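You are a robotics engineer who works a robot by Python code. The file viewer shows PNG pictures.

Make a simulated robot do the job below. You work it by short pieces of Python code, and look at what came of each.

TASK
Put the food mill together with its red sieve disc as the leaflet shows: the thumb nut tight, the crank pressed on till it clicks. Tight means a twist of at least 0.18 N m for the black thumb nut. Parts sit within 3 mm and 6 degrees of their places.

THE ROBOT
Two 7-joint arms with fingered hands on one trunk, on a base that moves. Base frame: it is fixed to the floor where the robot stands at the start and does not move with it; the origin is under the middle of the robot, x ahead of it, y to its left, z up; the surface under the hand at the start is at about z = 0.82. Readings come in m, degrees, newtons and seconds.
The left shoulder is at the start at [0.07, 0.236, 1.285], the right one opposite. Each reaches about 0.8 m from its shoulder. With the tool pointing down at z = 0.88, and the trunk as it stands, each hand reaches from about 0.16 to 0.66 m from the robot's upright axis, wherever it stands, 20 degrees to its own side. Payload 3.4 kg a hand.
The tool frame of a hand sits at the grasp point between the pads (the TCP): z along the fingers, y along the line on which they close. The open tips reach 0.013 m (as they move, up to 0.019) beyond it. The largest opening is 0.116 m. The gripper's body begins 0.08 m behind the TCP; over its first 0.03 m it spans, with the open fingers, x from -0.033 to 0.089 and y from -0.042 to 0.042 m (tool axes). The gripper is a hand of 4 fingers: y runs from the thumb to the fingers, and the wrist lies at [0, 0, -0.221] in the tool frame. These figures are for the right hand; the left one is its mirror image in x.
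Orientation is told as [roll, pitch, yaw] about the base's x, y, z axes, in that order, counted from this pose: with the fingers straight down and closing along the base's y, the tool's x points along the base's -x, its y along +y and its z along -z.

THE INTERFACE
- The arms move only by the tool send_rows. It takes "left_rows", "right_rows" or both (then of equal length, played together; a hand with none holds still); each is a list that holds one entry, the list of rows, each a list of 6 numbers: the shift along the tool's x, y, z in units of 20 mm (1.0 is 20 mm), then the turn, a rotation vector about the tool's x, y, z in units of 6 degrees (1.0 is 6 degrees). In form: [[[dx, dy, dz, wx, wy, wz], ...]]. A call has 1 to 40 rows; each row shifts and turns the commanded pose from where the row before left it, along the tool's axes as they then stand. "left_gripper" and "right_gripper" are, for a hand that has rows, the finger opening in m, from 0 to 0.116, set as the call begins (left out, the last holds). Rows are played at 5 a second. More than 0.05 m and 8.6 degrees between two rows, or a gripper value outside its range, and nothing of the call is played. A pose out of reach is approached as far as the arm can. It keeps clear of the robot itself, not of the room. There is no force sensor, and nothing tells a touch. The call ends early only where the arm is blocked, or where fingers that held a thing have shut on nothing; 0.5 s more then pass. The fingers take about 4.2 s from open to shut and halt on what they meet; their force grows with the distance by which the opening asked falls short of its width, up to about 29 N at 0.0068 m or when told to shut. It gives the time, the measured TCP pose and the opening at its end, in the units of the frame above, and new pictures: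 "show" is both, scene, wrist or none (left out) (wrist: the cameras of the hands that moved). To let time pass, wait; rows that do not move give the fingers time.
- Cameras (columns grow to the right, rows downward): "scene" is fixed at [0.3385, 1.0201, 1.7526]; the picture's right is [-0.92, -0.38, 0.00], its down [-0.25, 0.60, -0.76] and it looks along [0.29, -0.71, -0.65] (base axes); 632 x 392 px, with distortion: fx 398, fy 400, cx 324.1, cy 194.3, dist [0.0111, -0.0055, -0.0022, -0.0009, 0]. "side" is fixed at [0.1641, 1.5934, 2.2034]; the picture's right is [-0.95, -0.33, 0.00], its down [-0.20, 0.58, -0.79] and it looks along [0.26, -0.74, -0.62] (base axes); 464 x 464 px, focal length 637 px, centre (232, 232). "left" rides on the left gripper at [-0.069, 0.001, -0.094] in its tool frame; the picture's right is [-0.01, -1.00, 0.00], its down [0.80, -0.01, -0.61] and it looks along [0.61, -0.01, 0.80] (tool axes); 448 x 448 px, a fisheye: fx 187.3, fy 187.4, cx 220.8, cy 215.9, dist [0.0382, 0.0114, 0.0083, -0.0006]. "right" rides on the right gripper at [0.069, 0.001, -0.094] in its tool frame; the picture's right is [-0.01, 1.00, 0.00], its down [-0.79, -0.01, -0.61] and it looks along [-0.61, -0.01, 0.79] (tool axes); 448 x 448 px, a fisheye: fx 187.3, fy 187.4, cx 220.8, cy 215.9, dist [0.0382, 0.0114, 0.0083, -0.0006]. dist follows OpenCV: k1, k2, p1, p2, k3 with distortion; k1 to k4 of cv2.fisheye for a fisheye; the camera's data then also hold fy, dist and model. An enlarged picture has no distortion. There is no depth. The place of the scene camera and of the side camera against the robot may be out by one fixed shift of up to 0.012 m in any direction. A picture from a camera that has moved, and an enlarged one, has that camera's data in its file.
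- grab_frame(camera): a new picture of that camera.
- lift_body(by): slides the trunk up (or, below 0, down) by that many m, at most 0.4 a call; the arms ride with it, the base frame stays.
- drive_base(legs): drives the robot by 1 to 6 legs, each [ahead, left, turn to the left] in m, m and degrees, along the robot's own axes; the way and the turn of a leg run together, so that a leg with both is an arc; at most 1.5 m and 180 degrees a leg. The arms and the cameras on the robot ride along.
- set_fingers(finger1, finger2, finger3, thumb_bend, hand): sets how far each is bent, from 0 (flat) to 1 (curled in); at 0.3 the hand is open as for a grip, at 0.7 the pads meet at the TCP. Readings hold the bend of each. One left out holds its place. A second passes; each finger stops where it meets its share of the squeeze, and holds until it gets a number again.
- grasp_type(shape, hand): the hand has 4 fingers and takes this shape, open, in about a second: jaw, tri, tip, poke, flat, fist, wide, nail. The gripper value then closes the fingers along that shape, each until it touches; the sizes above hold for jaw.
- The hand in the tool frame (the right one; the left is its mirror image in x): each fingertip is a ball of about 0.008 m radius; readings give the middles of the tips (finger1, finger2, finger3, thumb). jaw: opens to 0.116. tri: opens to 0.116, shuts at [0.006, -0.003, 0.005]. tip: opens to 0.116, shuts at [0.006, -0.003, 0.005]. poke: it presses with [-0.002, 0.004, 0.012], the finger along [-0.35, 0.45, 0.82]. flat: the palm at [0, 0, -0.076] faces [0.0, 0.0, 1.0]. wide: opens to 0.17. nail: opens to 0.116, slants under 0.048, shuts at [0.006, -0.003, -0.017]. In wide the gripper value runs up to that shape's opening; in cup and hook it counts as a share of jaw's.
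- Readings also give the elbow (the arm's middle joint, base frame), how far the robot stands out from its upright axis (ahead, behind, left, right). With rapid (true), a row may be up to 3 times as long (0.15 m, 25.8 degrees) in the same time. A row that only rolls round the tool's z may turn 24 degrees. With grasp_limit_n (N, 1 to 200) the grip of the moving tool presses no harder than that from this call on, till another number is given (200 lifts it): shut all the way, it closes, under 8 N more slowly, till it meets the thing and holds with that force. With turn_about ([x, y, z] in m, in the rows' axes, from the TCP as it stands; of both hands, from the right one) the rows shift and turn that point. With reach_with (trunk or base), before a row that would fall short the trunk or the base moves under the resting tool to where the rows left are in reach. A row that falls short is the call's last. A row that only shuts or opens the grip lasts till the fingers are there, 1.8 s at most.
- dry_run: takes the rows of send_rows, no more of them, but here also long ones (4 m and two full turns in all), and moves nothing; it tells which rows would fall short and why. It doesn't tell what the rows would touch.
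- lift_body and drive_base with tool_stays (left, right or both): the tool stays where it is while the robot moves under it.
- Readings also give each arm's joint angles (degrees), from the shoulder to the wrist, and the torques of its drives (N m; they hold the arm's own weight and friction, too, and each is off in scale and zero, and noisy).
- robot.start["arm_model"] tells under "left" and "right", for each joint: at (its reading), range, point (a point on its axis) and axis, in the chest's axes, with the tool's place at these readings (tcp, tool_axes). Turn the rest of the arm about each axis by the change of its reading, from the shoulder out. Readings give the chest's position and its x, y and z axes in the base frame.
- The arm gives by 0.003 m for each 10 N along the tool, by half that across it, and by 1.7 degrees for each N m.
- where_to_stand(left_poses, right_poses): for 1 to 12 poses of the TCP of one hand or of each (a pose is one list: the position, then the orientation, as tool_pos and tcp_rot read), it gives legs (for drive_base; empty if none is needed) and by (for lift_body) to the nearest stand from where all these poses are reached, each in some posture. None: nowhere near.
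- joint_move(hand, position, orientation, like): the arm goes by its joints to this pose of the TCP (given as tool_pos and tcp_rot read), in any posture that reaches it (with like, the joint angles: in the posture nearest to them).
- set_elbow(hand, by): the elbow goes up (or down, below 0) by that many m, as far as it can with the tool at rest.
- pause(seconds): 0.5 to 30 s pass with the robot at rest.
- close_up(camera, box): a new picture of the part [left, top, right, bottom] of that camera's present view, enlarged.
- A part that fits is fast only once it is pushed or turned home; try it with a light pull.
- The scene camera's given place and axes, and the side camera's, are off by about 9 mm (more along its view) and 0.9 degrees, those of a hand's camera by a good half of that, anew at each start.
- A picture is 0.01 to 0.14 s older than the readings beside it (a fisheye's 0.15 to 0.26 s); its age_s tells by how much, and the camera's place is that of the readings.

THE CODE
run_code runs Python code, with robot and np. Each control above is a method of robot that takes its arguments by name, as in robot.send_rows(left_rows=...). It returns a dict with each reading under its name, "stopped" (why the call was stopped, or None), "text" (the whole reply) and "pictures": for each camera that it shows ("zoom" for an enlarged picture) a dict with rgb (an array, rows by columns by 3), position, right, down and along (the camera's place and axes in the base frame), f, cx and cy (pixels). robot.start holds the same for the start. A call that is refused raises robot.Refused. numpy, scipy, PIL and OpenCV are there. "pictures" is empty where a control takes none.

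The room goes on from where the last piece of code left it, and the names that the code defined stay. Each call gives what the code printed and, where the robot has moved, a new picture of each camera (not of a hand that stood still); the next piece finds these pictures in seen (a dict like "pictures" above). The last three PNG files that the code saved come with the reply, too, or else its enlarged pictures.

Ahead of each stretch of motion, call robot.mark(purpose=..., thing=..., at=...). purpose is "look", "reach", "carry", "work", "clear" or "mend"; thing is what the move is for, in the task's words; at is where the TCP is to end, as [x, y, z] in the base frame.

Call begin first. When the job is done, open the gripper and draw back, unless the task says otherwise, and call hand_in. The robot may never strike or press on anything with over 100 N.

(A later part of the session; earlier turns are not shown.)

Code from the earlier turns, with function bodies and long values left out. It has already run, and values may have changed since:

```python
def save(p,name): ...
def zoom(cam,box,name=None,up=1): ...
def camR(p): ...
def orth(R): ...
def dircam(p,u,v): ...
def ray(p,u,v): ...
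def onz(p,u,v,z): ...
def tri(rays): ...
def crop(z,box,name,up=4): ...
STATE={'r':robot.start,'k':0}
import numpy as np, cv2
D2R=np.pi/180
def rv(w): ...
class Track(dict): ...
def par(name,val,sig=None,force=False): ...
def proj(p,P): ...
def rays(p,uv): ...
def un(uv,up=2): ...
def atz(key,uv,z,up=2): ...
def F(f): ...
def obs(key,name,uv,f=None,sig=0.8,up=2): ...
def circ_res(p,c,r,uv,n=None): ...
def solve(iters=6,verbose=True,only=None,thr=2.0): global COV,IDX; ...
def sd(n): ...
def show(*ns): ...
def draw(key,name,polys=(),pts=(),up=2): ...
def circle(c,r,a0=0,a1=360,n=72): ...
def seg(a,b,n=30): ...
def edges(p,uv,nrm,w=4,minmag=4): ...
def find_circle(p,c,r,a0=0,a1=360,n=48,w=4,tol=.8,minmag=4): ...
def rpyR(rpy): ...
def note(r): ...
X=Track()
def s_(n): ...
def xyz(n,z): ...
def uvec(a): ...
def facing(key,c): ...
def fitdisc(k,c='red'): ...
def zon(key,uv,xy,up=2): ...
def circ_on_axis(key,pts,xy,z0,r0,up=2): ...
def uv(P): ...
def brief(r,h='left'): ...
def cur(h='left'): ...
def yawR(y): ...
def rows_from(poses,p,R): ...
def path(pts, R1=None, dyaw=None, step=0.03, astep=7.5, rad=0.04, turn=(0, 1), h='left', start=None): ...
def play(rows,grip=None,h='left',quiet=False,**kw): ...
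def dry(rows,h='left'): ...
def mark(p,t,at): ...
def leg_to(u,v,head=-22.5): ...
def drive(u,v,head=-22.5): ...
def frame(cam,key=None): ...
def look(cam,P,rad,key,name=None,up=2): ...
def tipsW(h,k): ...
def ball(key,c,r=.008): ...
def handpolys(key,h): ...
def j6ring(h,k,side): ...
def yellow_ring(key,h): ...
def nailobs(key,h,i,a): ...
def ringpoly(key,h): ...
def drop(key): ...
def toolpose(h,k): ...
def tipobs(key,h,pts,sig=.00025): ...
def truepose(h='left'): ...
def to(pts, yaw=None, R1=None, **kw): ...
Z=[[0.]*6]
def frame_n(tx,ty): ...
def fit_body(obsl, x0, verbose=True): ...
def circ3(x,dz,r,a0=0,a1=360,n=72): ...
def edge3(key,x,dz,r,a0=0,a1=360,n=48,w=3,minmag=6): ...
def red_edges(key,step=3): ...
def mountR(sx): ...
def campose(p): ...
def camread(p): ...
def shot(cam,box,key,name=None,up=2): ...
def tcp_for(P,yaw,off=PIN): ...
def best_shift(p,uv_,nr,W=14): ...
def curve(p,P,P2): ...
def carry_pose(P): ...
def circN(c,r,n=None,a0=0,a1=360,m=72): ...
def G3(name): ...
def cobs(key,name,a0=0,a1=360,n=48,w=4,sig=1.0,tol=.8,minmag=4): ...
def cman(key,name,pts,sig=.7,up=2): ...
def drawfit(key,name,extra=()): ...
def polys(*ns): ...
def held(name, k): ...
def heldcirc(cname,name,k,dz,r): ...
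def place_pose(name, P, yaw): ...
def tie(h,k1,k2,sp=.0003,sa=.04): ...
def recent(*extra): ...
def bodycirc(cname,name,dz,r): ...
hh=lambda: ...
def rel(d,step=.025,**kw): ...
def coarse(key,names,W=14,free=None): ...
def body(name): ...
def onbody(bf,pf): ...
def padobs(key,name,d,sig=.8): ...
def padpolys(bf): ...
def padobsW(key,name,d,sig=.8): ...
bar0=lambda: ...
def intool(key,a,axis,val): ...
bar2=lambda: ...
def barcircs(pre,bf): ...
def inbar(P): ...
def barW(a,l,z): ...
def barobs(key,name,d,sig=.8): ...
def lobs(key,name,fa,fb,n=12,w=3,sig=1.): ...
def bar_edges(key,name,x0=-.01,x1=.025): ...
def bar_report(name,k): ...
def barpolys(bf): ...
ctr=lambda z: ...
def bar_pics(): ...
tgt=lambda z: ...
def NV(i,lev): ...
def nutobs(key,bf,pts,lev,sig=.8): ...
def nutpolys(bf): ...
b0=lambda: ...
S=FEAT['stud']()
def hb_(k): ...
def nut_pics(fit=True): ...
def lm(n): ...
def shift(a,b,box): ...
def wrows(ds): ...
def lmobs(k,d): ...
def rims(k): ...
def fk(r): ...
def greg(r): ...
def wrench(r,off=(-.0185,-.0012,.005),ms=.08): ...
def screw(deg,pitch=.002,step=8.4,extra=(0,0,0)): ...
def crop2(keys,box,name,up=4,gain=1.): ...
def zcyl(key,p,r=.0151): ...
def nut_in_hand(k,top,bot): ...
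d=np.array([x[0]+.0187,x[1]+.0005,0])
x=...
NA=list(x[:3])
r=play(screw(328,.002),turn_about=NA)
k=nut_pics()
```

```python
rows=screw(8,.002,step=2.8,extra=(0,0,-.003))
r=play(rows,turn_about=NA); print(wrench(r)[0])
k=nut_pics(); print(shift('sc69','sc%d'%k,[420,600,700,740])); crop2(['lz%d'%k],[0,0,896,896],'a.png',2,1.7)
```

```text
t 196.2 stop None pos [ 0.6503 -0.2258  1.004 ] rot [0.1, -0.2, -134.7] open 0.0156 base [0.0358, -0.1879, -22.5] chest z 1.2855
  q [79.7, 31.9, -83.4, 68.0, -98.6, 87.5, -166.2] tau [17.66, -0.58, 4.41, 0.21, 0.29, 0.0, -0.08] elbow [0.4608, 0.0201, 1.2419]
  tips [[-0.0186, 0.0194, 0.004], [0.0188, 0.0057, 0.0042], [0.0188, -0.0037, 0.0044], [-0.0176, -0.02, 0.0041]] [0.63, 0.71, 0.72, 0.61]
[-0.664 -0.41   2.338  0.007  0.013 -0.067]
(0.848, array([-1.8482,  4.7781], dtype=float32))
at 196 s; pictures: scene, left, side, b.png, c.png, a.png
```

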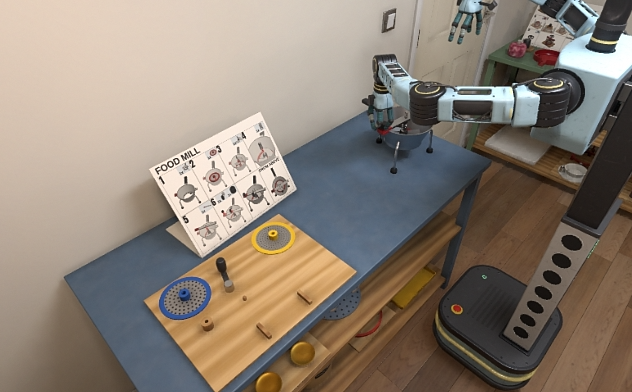

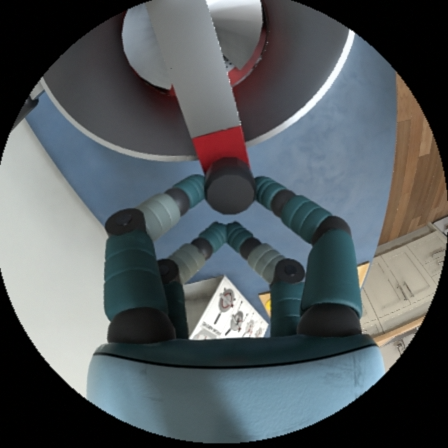

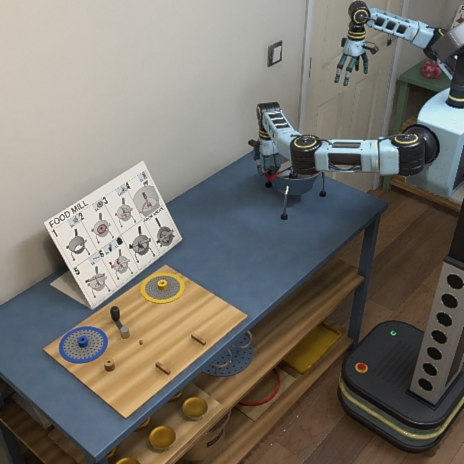

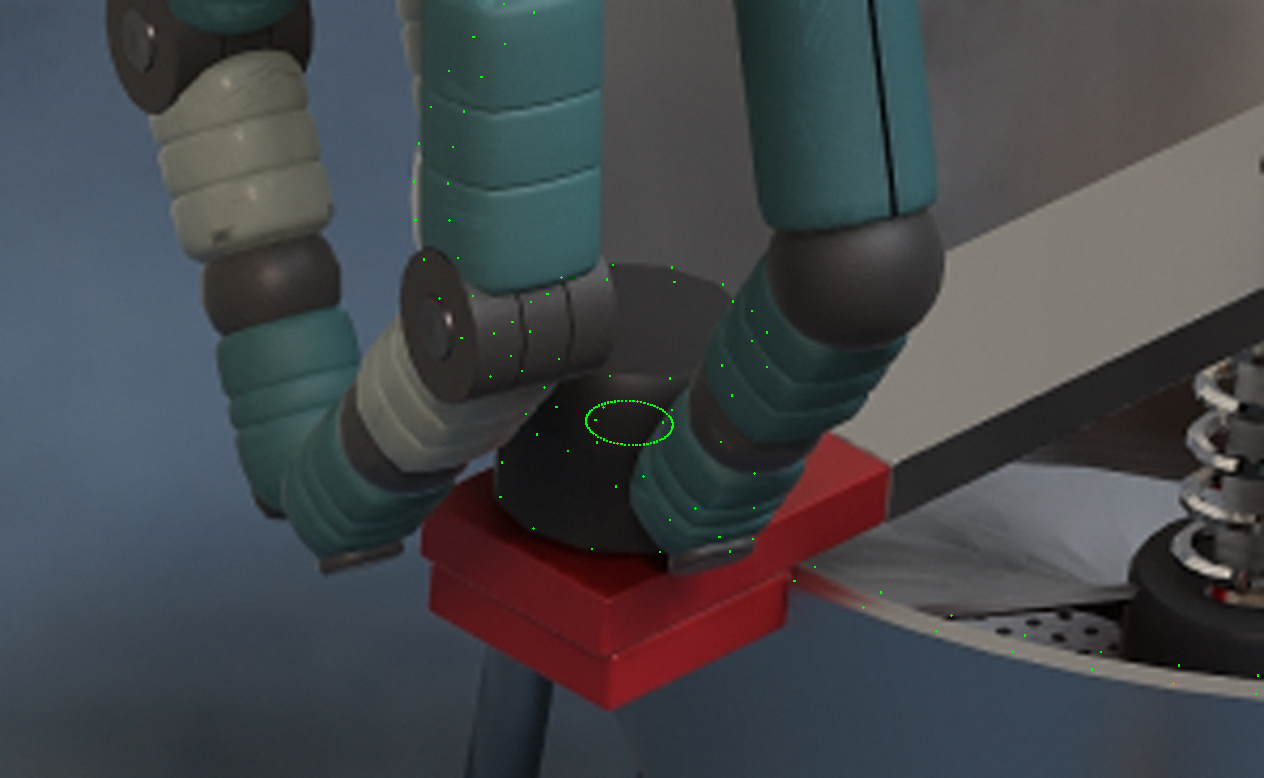

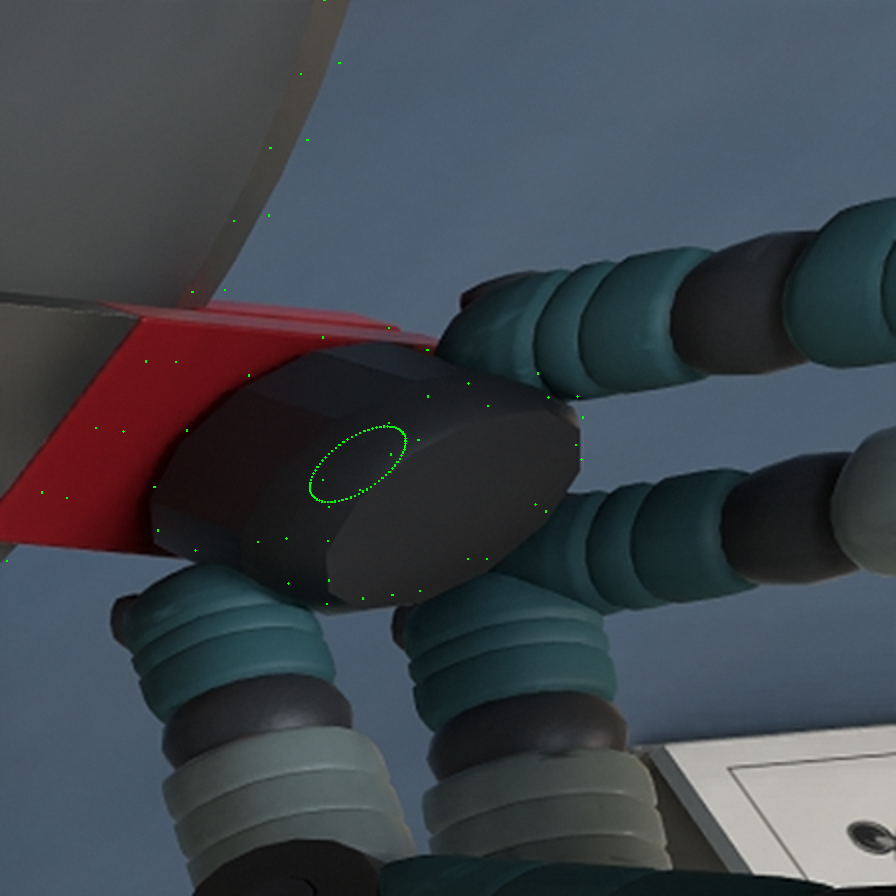

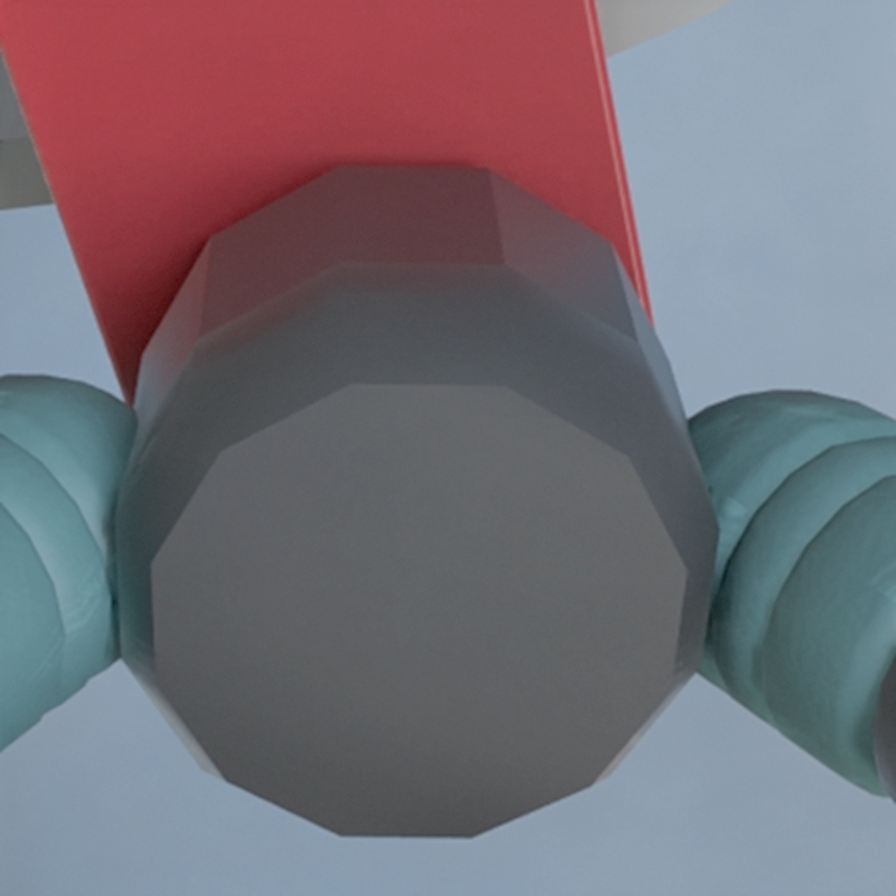

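```python
r=play(Z,grip=.043); print(wrench(r)[0])
assert r['left_opening']>.039
r=play(screw(-330,0,step=8.5,extra=(0,0,.0018)),turn_about=NA)
print(wrench(r)[0])
k=nut_pics(); print(shift('sc69','sc%d'%k,[420,600,700,740])); crop2(['lz%d'%k],[0,0,896,896],'a.png',2,1.7)
```

```text
t 198.1 stop None pos [ 0.6502 -0.2264  1.0054] rot [0.2, -0.2, -134.7] open 0.0428 base [0.0358, -0.1879, -22.5] chest z 1.2855
  q [79.8, 31.9, -83.3, 67.9, -98.5, 87.5, -166.3] tau [14.85, -0.48, 3.73, -0.34, 0.01, -0.04, -0.04] elbow [0.4608, 0.0201, 1.2419]
  tips [[-0.0183, 0.0302, 0.0054], [0.0187, 0.0289, 0.0051], [0.0188, -0.0289, 0.0047], [-0.0186, -0.03, 0.0047]] [0.55, 0.55, 0.55, 0.55]
[ 0.288 -0.205 -0.925  0.01   0.018 -0.034]
t 206.5 stop None pos [ 0.655  -0.2342  1.0073] rot [0.0, -0.3, -164.8] open 0.0428 base [0.0357, -0.1879, -22.5] chest z 1.2853
  q [69.8, 26.5, -63.9, 63.9, -113.5, 96.3, 160.0] tau [15.9, 0.0, 3.29, 1.89, 0.12, 0.11, 0.03] elbow [0.4554, 0.0005, 1.2081]
  tips [[-0.0183, 0.0302, 0.0054], [0.0187, 0.0289, 0.0051], [0.0188, -0.0289, 0.0047], [-0.0186, -0.03, 0.0047]] [0.55, 0.55, 0.55, 0.55]
[-0.585  0.027 -0.112  0.025 -0.017  0.039]
(0.849, array([-1.3071,  5.4526], dtype=float32))
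at 207 s; pictures: scene, left, side, b.png, c.png, a.png
```

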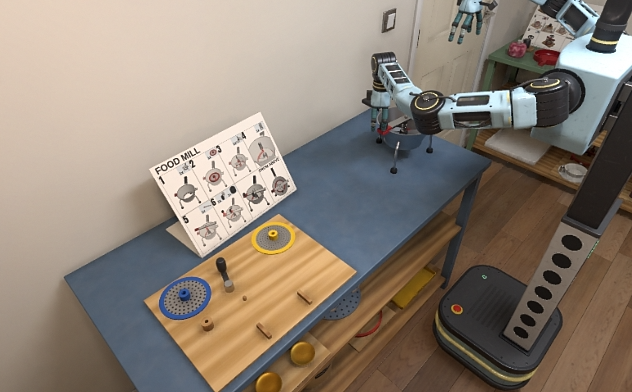

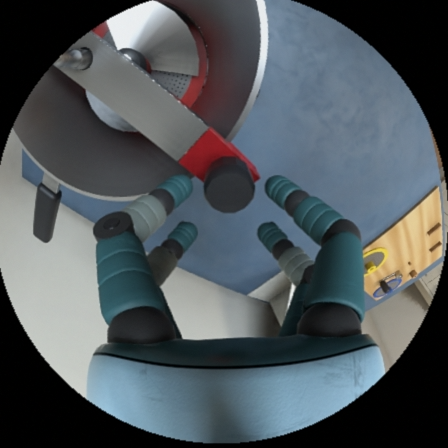

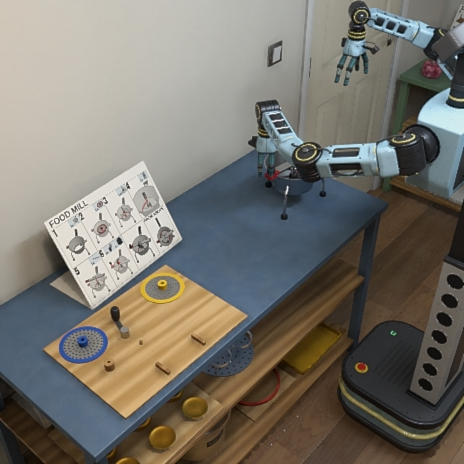

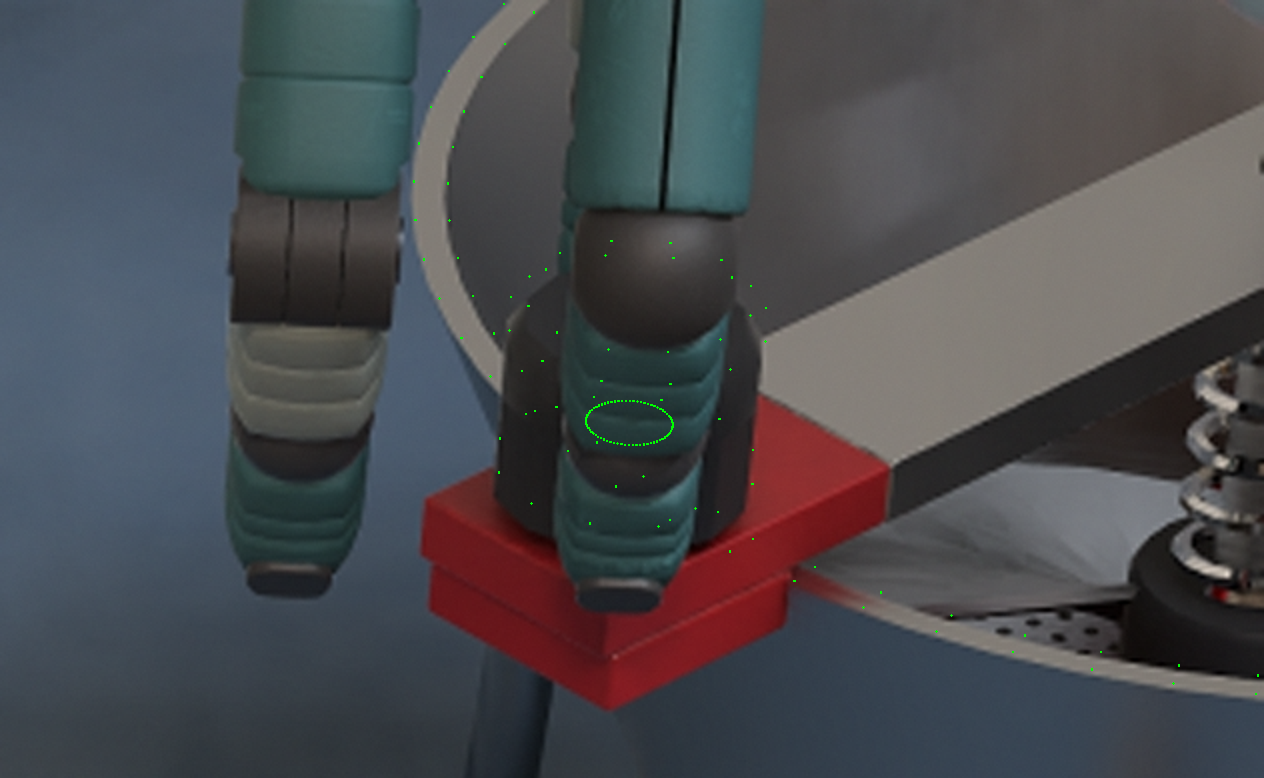

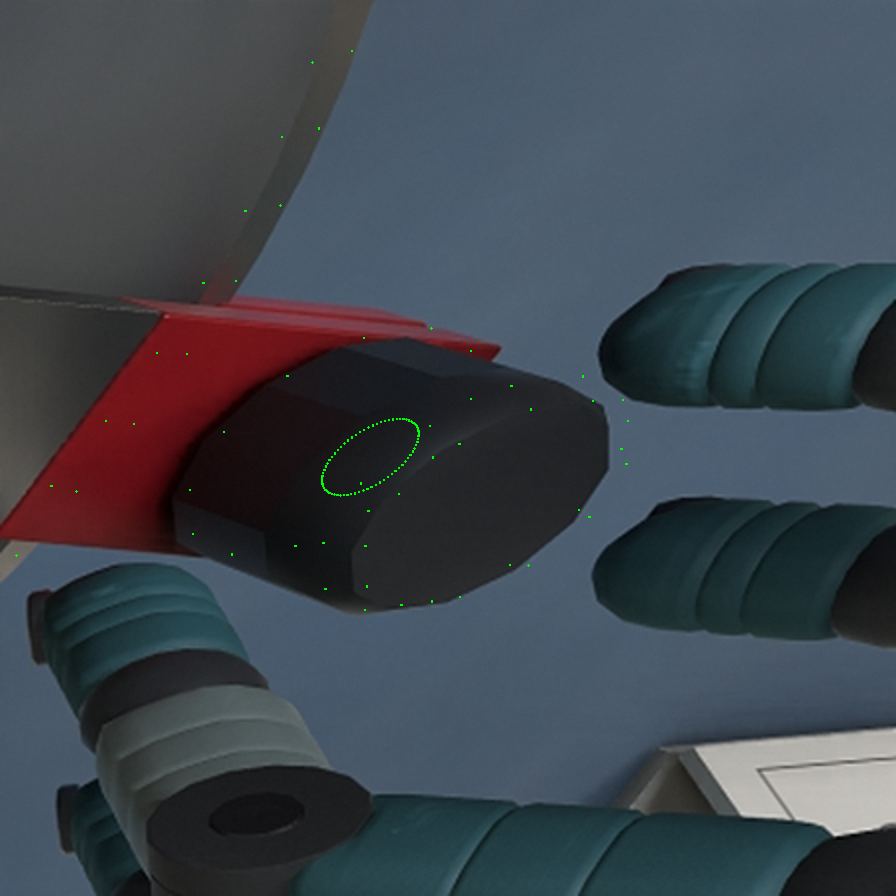

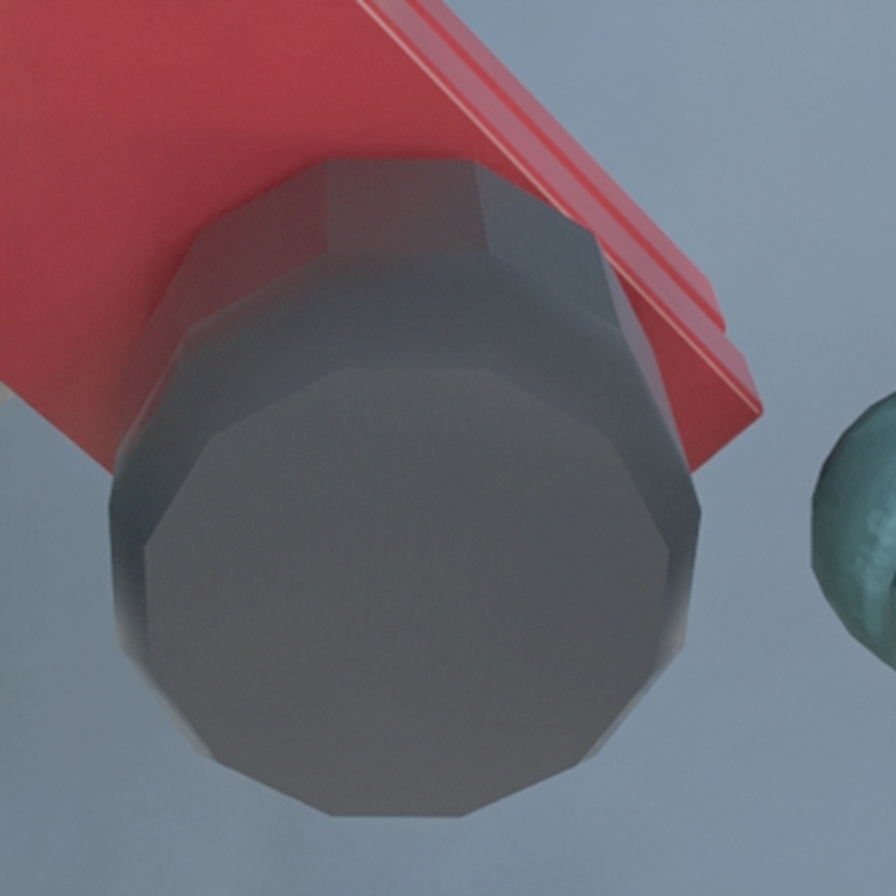

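```python
x=nut_in_hand(k,[(214,436),(339,369),(488,369),(609,437),(669,549),(657,663),(152,662),(145,547)],[(197,232),(323,160),(474,160),(594,232)])
d=np.array([x[0]+.0187,x[1]+.0002,0]); print(d)
def pinch(d,lim,sink=.0028): return play([list(d/.02)+[0,0,0]]+Z*4+[[0,0,sink/4/.02,0,0,0]]*4+Z,grip=0,grasp_limit_n=lim)
r=pinch(d,18); print(wrench(r)[0])
NA=[-.0188,-.0002,-.006]
assert r['left_fingertips'][0][1]-r['left_fingertips'][3][1]<.042
w=wrench(r)[0]
r=play(screw(200,.0018,step=8.5,extra=(0,0,float(np.clip(-w[2]*.0005,-.0015,.0015)))),turn_about=NA); print(wrench(r)[0])
k=nut_pics(); print(shift('sc69','sc%d'%k,[420,600,700,740])); crop2(['lz%d'%k],[0,0,896,896],'a.png',2,1.7)
```

```text
2.2
[-0.0186  0.0002 -0.004  -0.0033 -0.0012  0.2553] 14.628236833610654
[0.0001 0.0004 0.    ]
t 210.5 stop None pos [ 0.655  -0.2353  1.0065] rot [0.1, -0.4, -165.1] open 0.0168 base [0.0357, -0.1879, -22.5] chest z 1.2853
  q [69.7, 26.3, -63.9, 63.5, -113.5, 96.0, 159.6] tau [14.32, -0.08, 3.18, 1.33, 0.22, -0.29, 0.03] elbow [0.4526, -0.0031, 1.2081]
  tips [[-0.019, 0.02, 0.0038], [0.0194, 0.0054, 0.0042], [0.0185, -0.0039, 0.004], [-0.0193, -0.019, 0.0038]] [0.62, 0.71, 0.72, 0.61]
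[ 0.244 -1.278 -2.489 -0.06   0.054  0.024]
t 215.8 stop None pos [ 0.6187 -0.2387  1.0055] rot [0.2, -0.1, -4.5] open 0.0168 base [0.0357, -0.1879, -22.5] chest z 1.2855
  q [75.7, 32.9, -78.4, 76.6, -102.9, 90.7, -29.3] tau [17.33, 0.77, 4.83, 0.82, -0.28, -0.34, -0.1] elbow [0.4582, 0.0284, 1.2311]
  tips [[-0.019, 0.02, 0.0038], [0.0194, 0.0054, 0.0042], [0.0185, -0.0039, 0.004], [-0.0193, -0.019, 0.0038]] [0.62, 0.71, 0.72, 0.61]
[ 1.521 -0.719  1.743 -0.007 -0.017 -0.085]
(0.372, array([2.4427, 7.3247], dtype=float32))
at 216 s; pictures: scene, left, side, b.png, c.png, a.png
```

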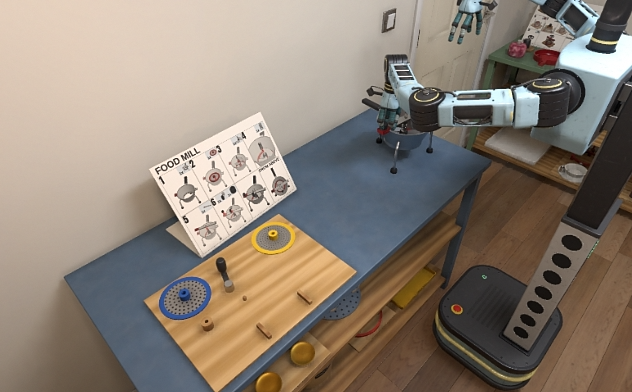

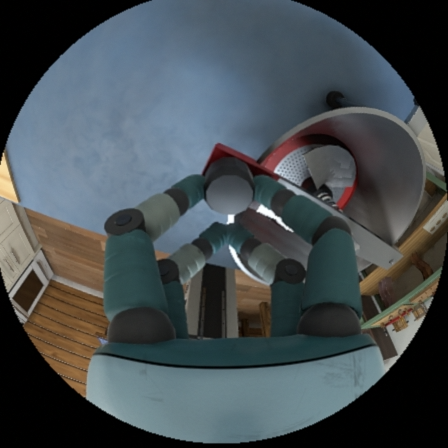

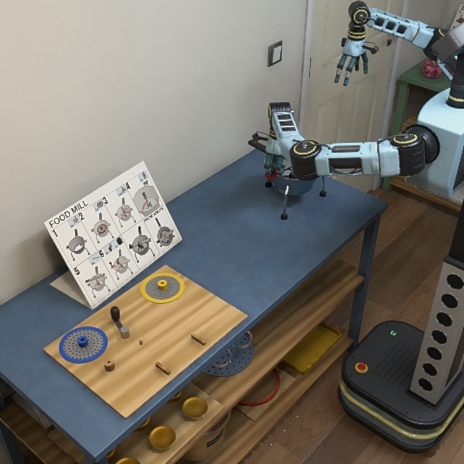

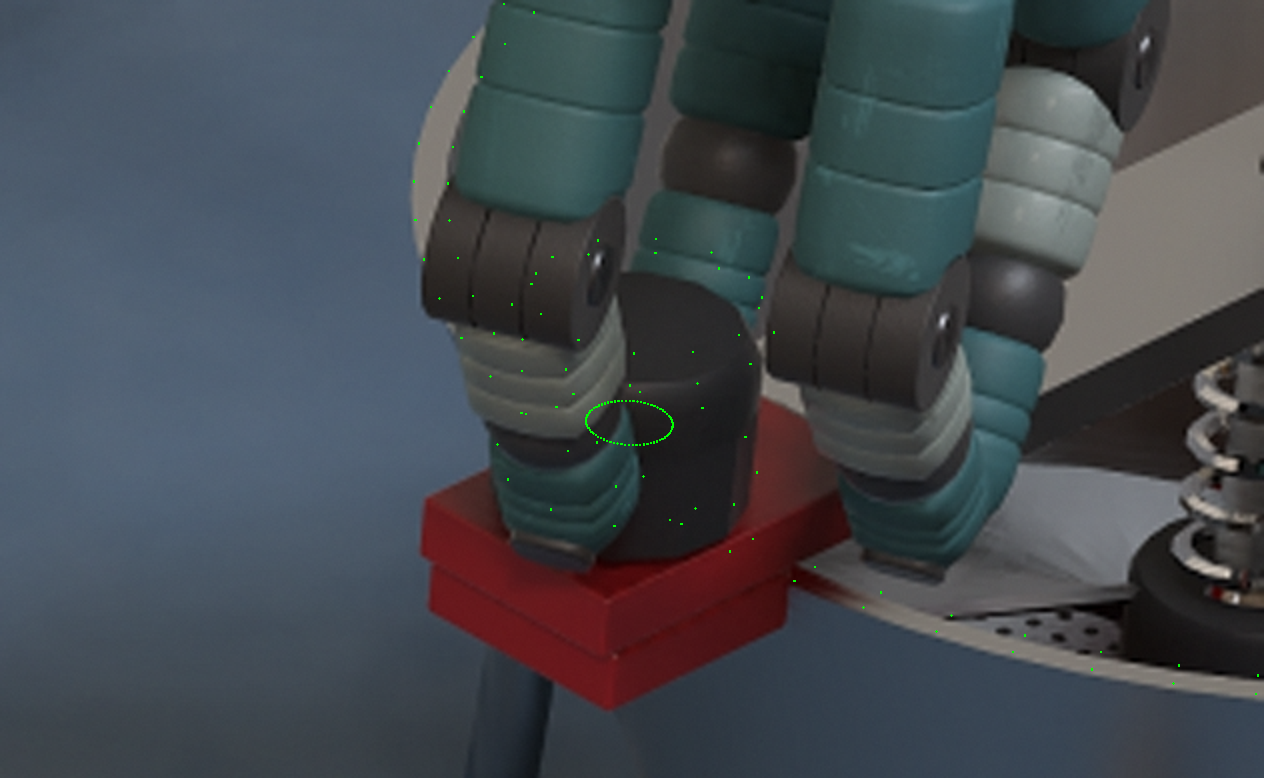

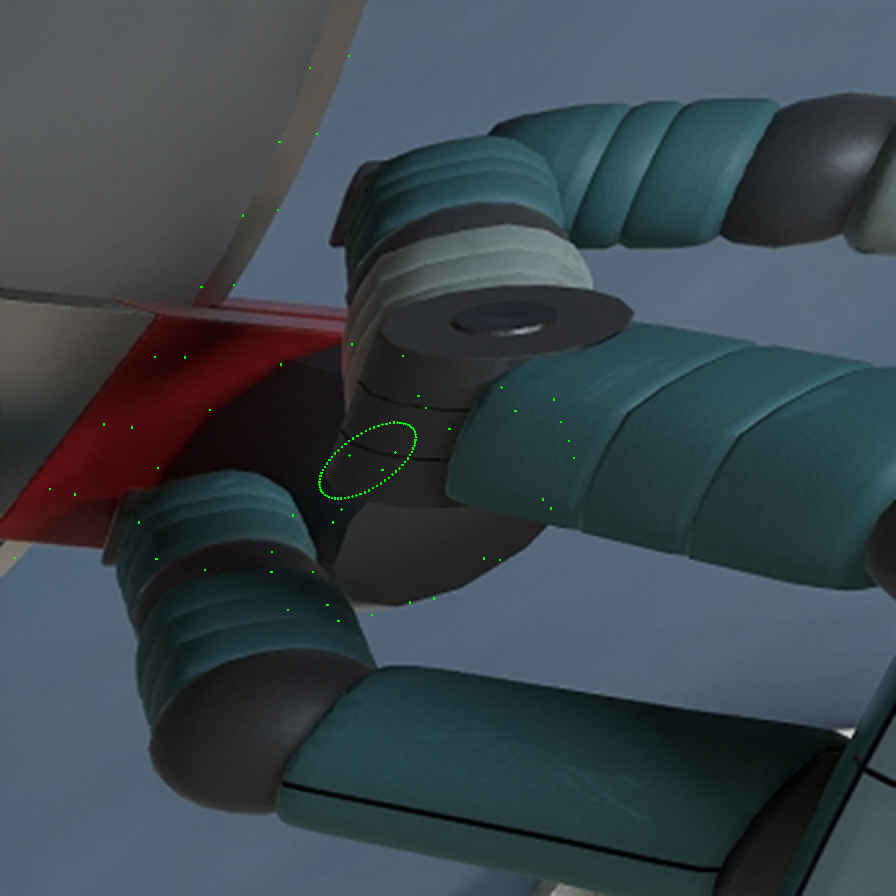

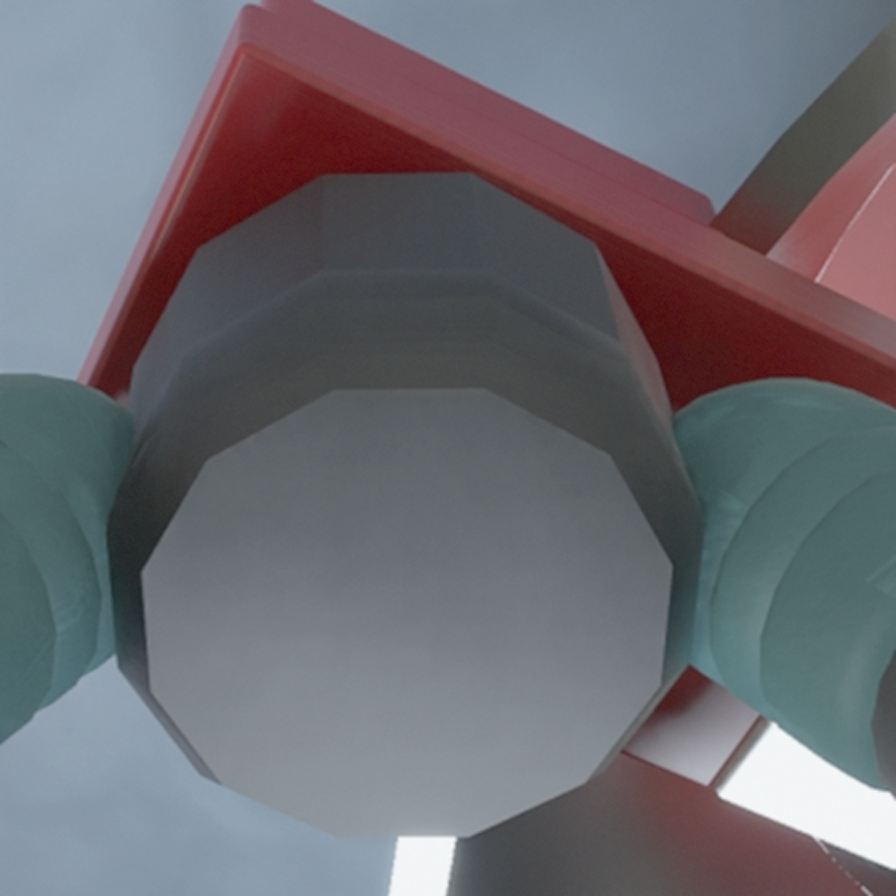

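```python
NA=[-.0183,.0002,-.006]
r=play(screw(130,.0018,step=8.5,extra=(-.0002,.0001,-.0005)),turn_about=NA); print(wrench(r)[0])
k=nut_pics(); crop2(['lz%d'%k],[0,0,896,896],'a.png',2,1.7)
```

```text
t 219.5 stop None pos [ 0.6498 -0.2264  1.0048] rot [0.4, 0.2, -134.4] open 0.0168 base [0.0357, -0.1879, -22.5] chest z 1.2856
  q [79.6, 32.3, -83.5, 68.8, -98.9, 87.1, -165.5] tau [16.44, -0.43, 4.11, 0.11, 0.14, 0.05, -0.08] elbow [0.4643, 0.0234, 1.2434]
  tips [[-0.019, 0.02, 0.0038], [0.0194, 0.0054, 0.0042], [0.0185, -0.0039, 0.004], [-0.0193, -0.019, 0.0038]] [0.62, 0.71, 0.72, 0.61]
[-0.386 -0.052  1.073  0.018  0.001 -0.067]
at 220 s; pictures: scene, left, side, b.png, c.png, a.png
```

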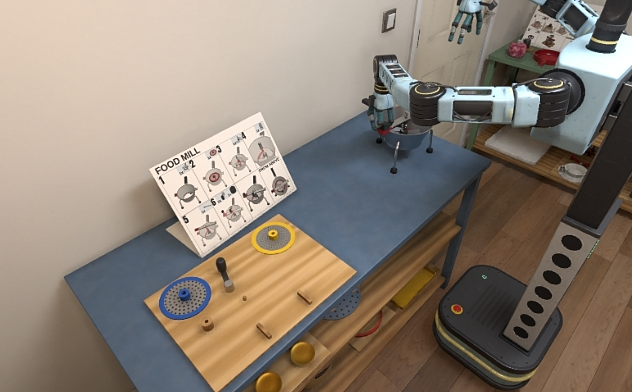

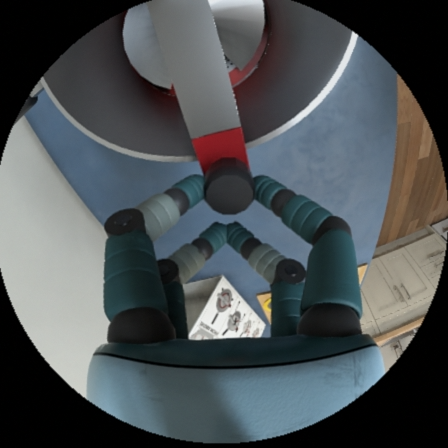

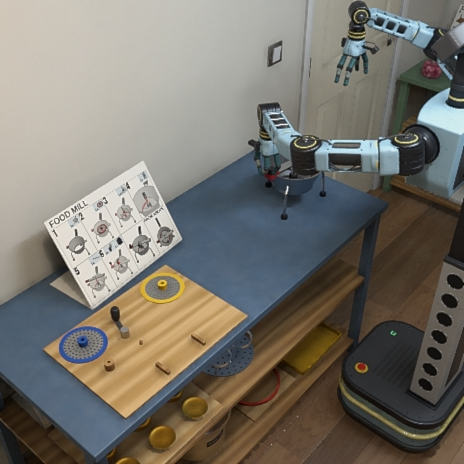

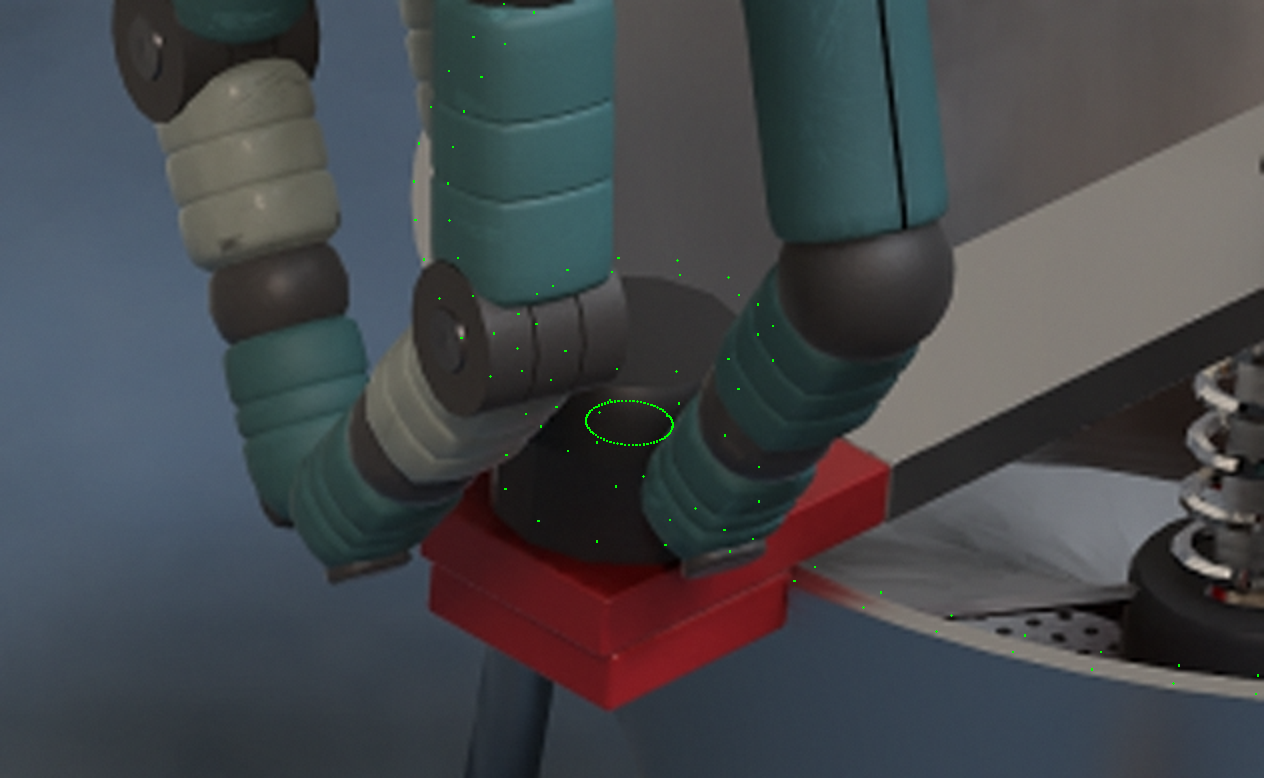

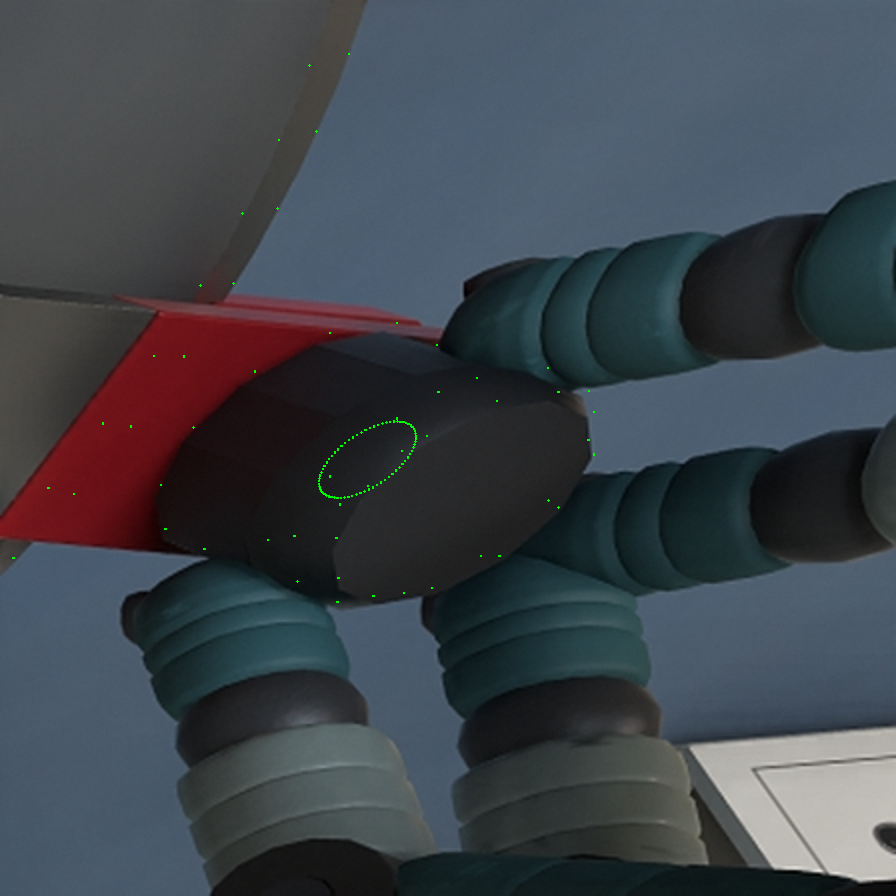

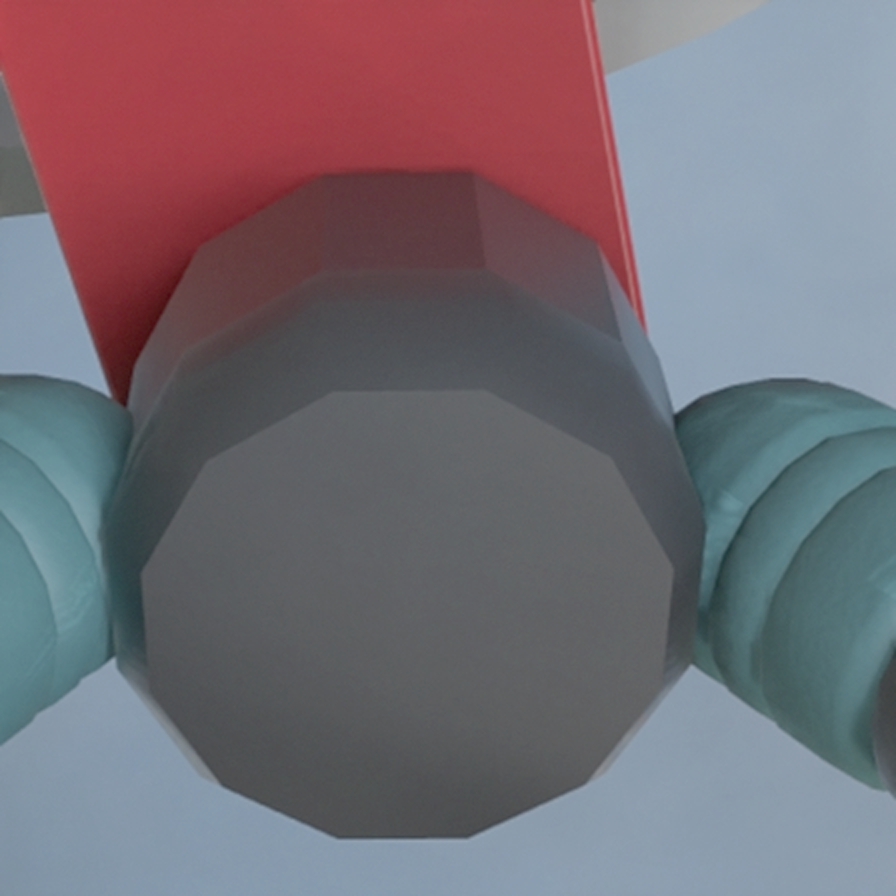

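```python
r=play(Z,grip=.043); print(wrench(r)[0])
assert r['left_opening']>.039
r=play(screw(-210,0,step=8.5,extra=(0,0,.0016)),turn_about=NA)
print(wrench(r)[0])
k=nut_pics(); crop2(['lz%d'%k],[0,0,896,896],'a.png',2,1.7)
```

```text
t 220.8 stop None pos [ 0.6495 -0.2262  1.0053] rot [0.4, 0.2, -134.4] open 0.0425 base [0.0357, -0.1879, -22.5] chest z 1.2856
  q [79.6, 32.3, -83.4, 68.7, -98.8, 87.1, -165.5] tau [15.34, 0.05, 3.83, -0.12, 0.07, 0.0, -0.02] elbow [0.4643, 0.0234, 1.2434]
  tips [[-0.0187, 0.0304, 0.0044], [0.0186, 0.0284, 0.0038], [0.0193, -0.0296, 0.0059], [-0.0193, -0.0301, 0.0045]] [0.55, 0.56, 0.55, 0.56]
[-0.002 -0.042 -0.331 -0.006  0.015 -0.009]
t 226.3 stop None pos [ 0.6328 -0.2578  1.0066] rot [-0.2, 0.5, 75.4] open 0.0427 base [0.0357, -0.1879, -22.5] chest z 1.2856
  q [74.2, 27.1, -73.9, 68.3, -106.1, 92.1, 46.9] tau [14.98, 0.49, 3.71, 1.23, 0.01, -0.04, 0.02] elbow [0.4596, -0.0028, 1.2227]
  tips [[-0.0187, 0.0304, 0.0044], [0.0186, 0.0284, 0.0038], [0.0193, -0.0296, 0.0059], [-0.0193, -0.0301, 0.0045]] [0.55, 0.55, 0.55, 0.55]
[ 0.079 -0.194 -0.673 -0.013 -0.014  0.03 ]
at 226 s; pictures: scene, left, side, b.png, c.png, a.png
```

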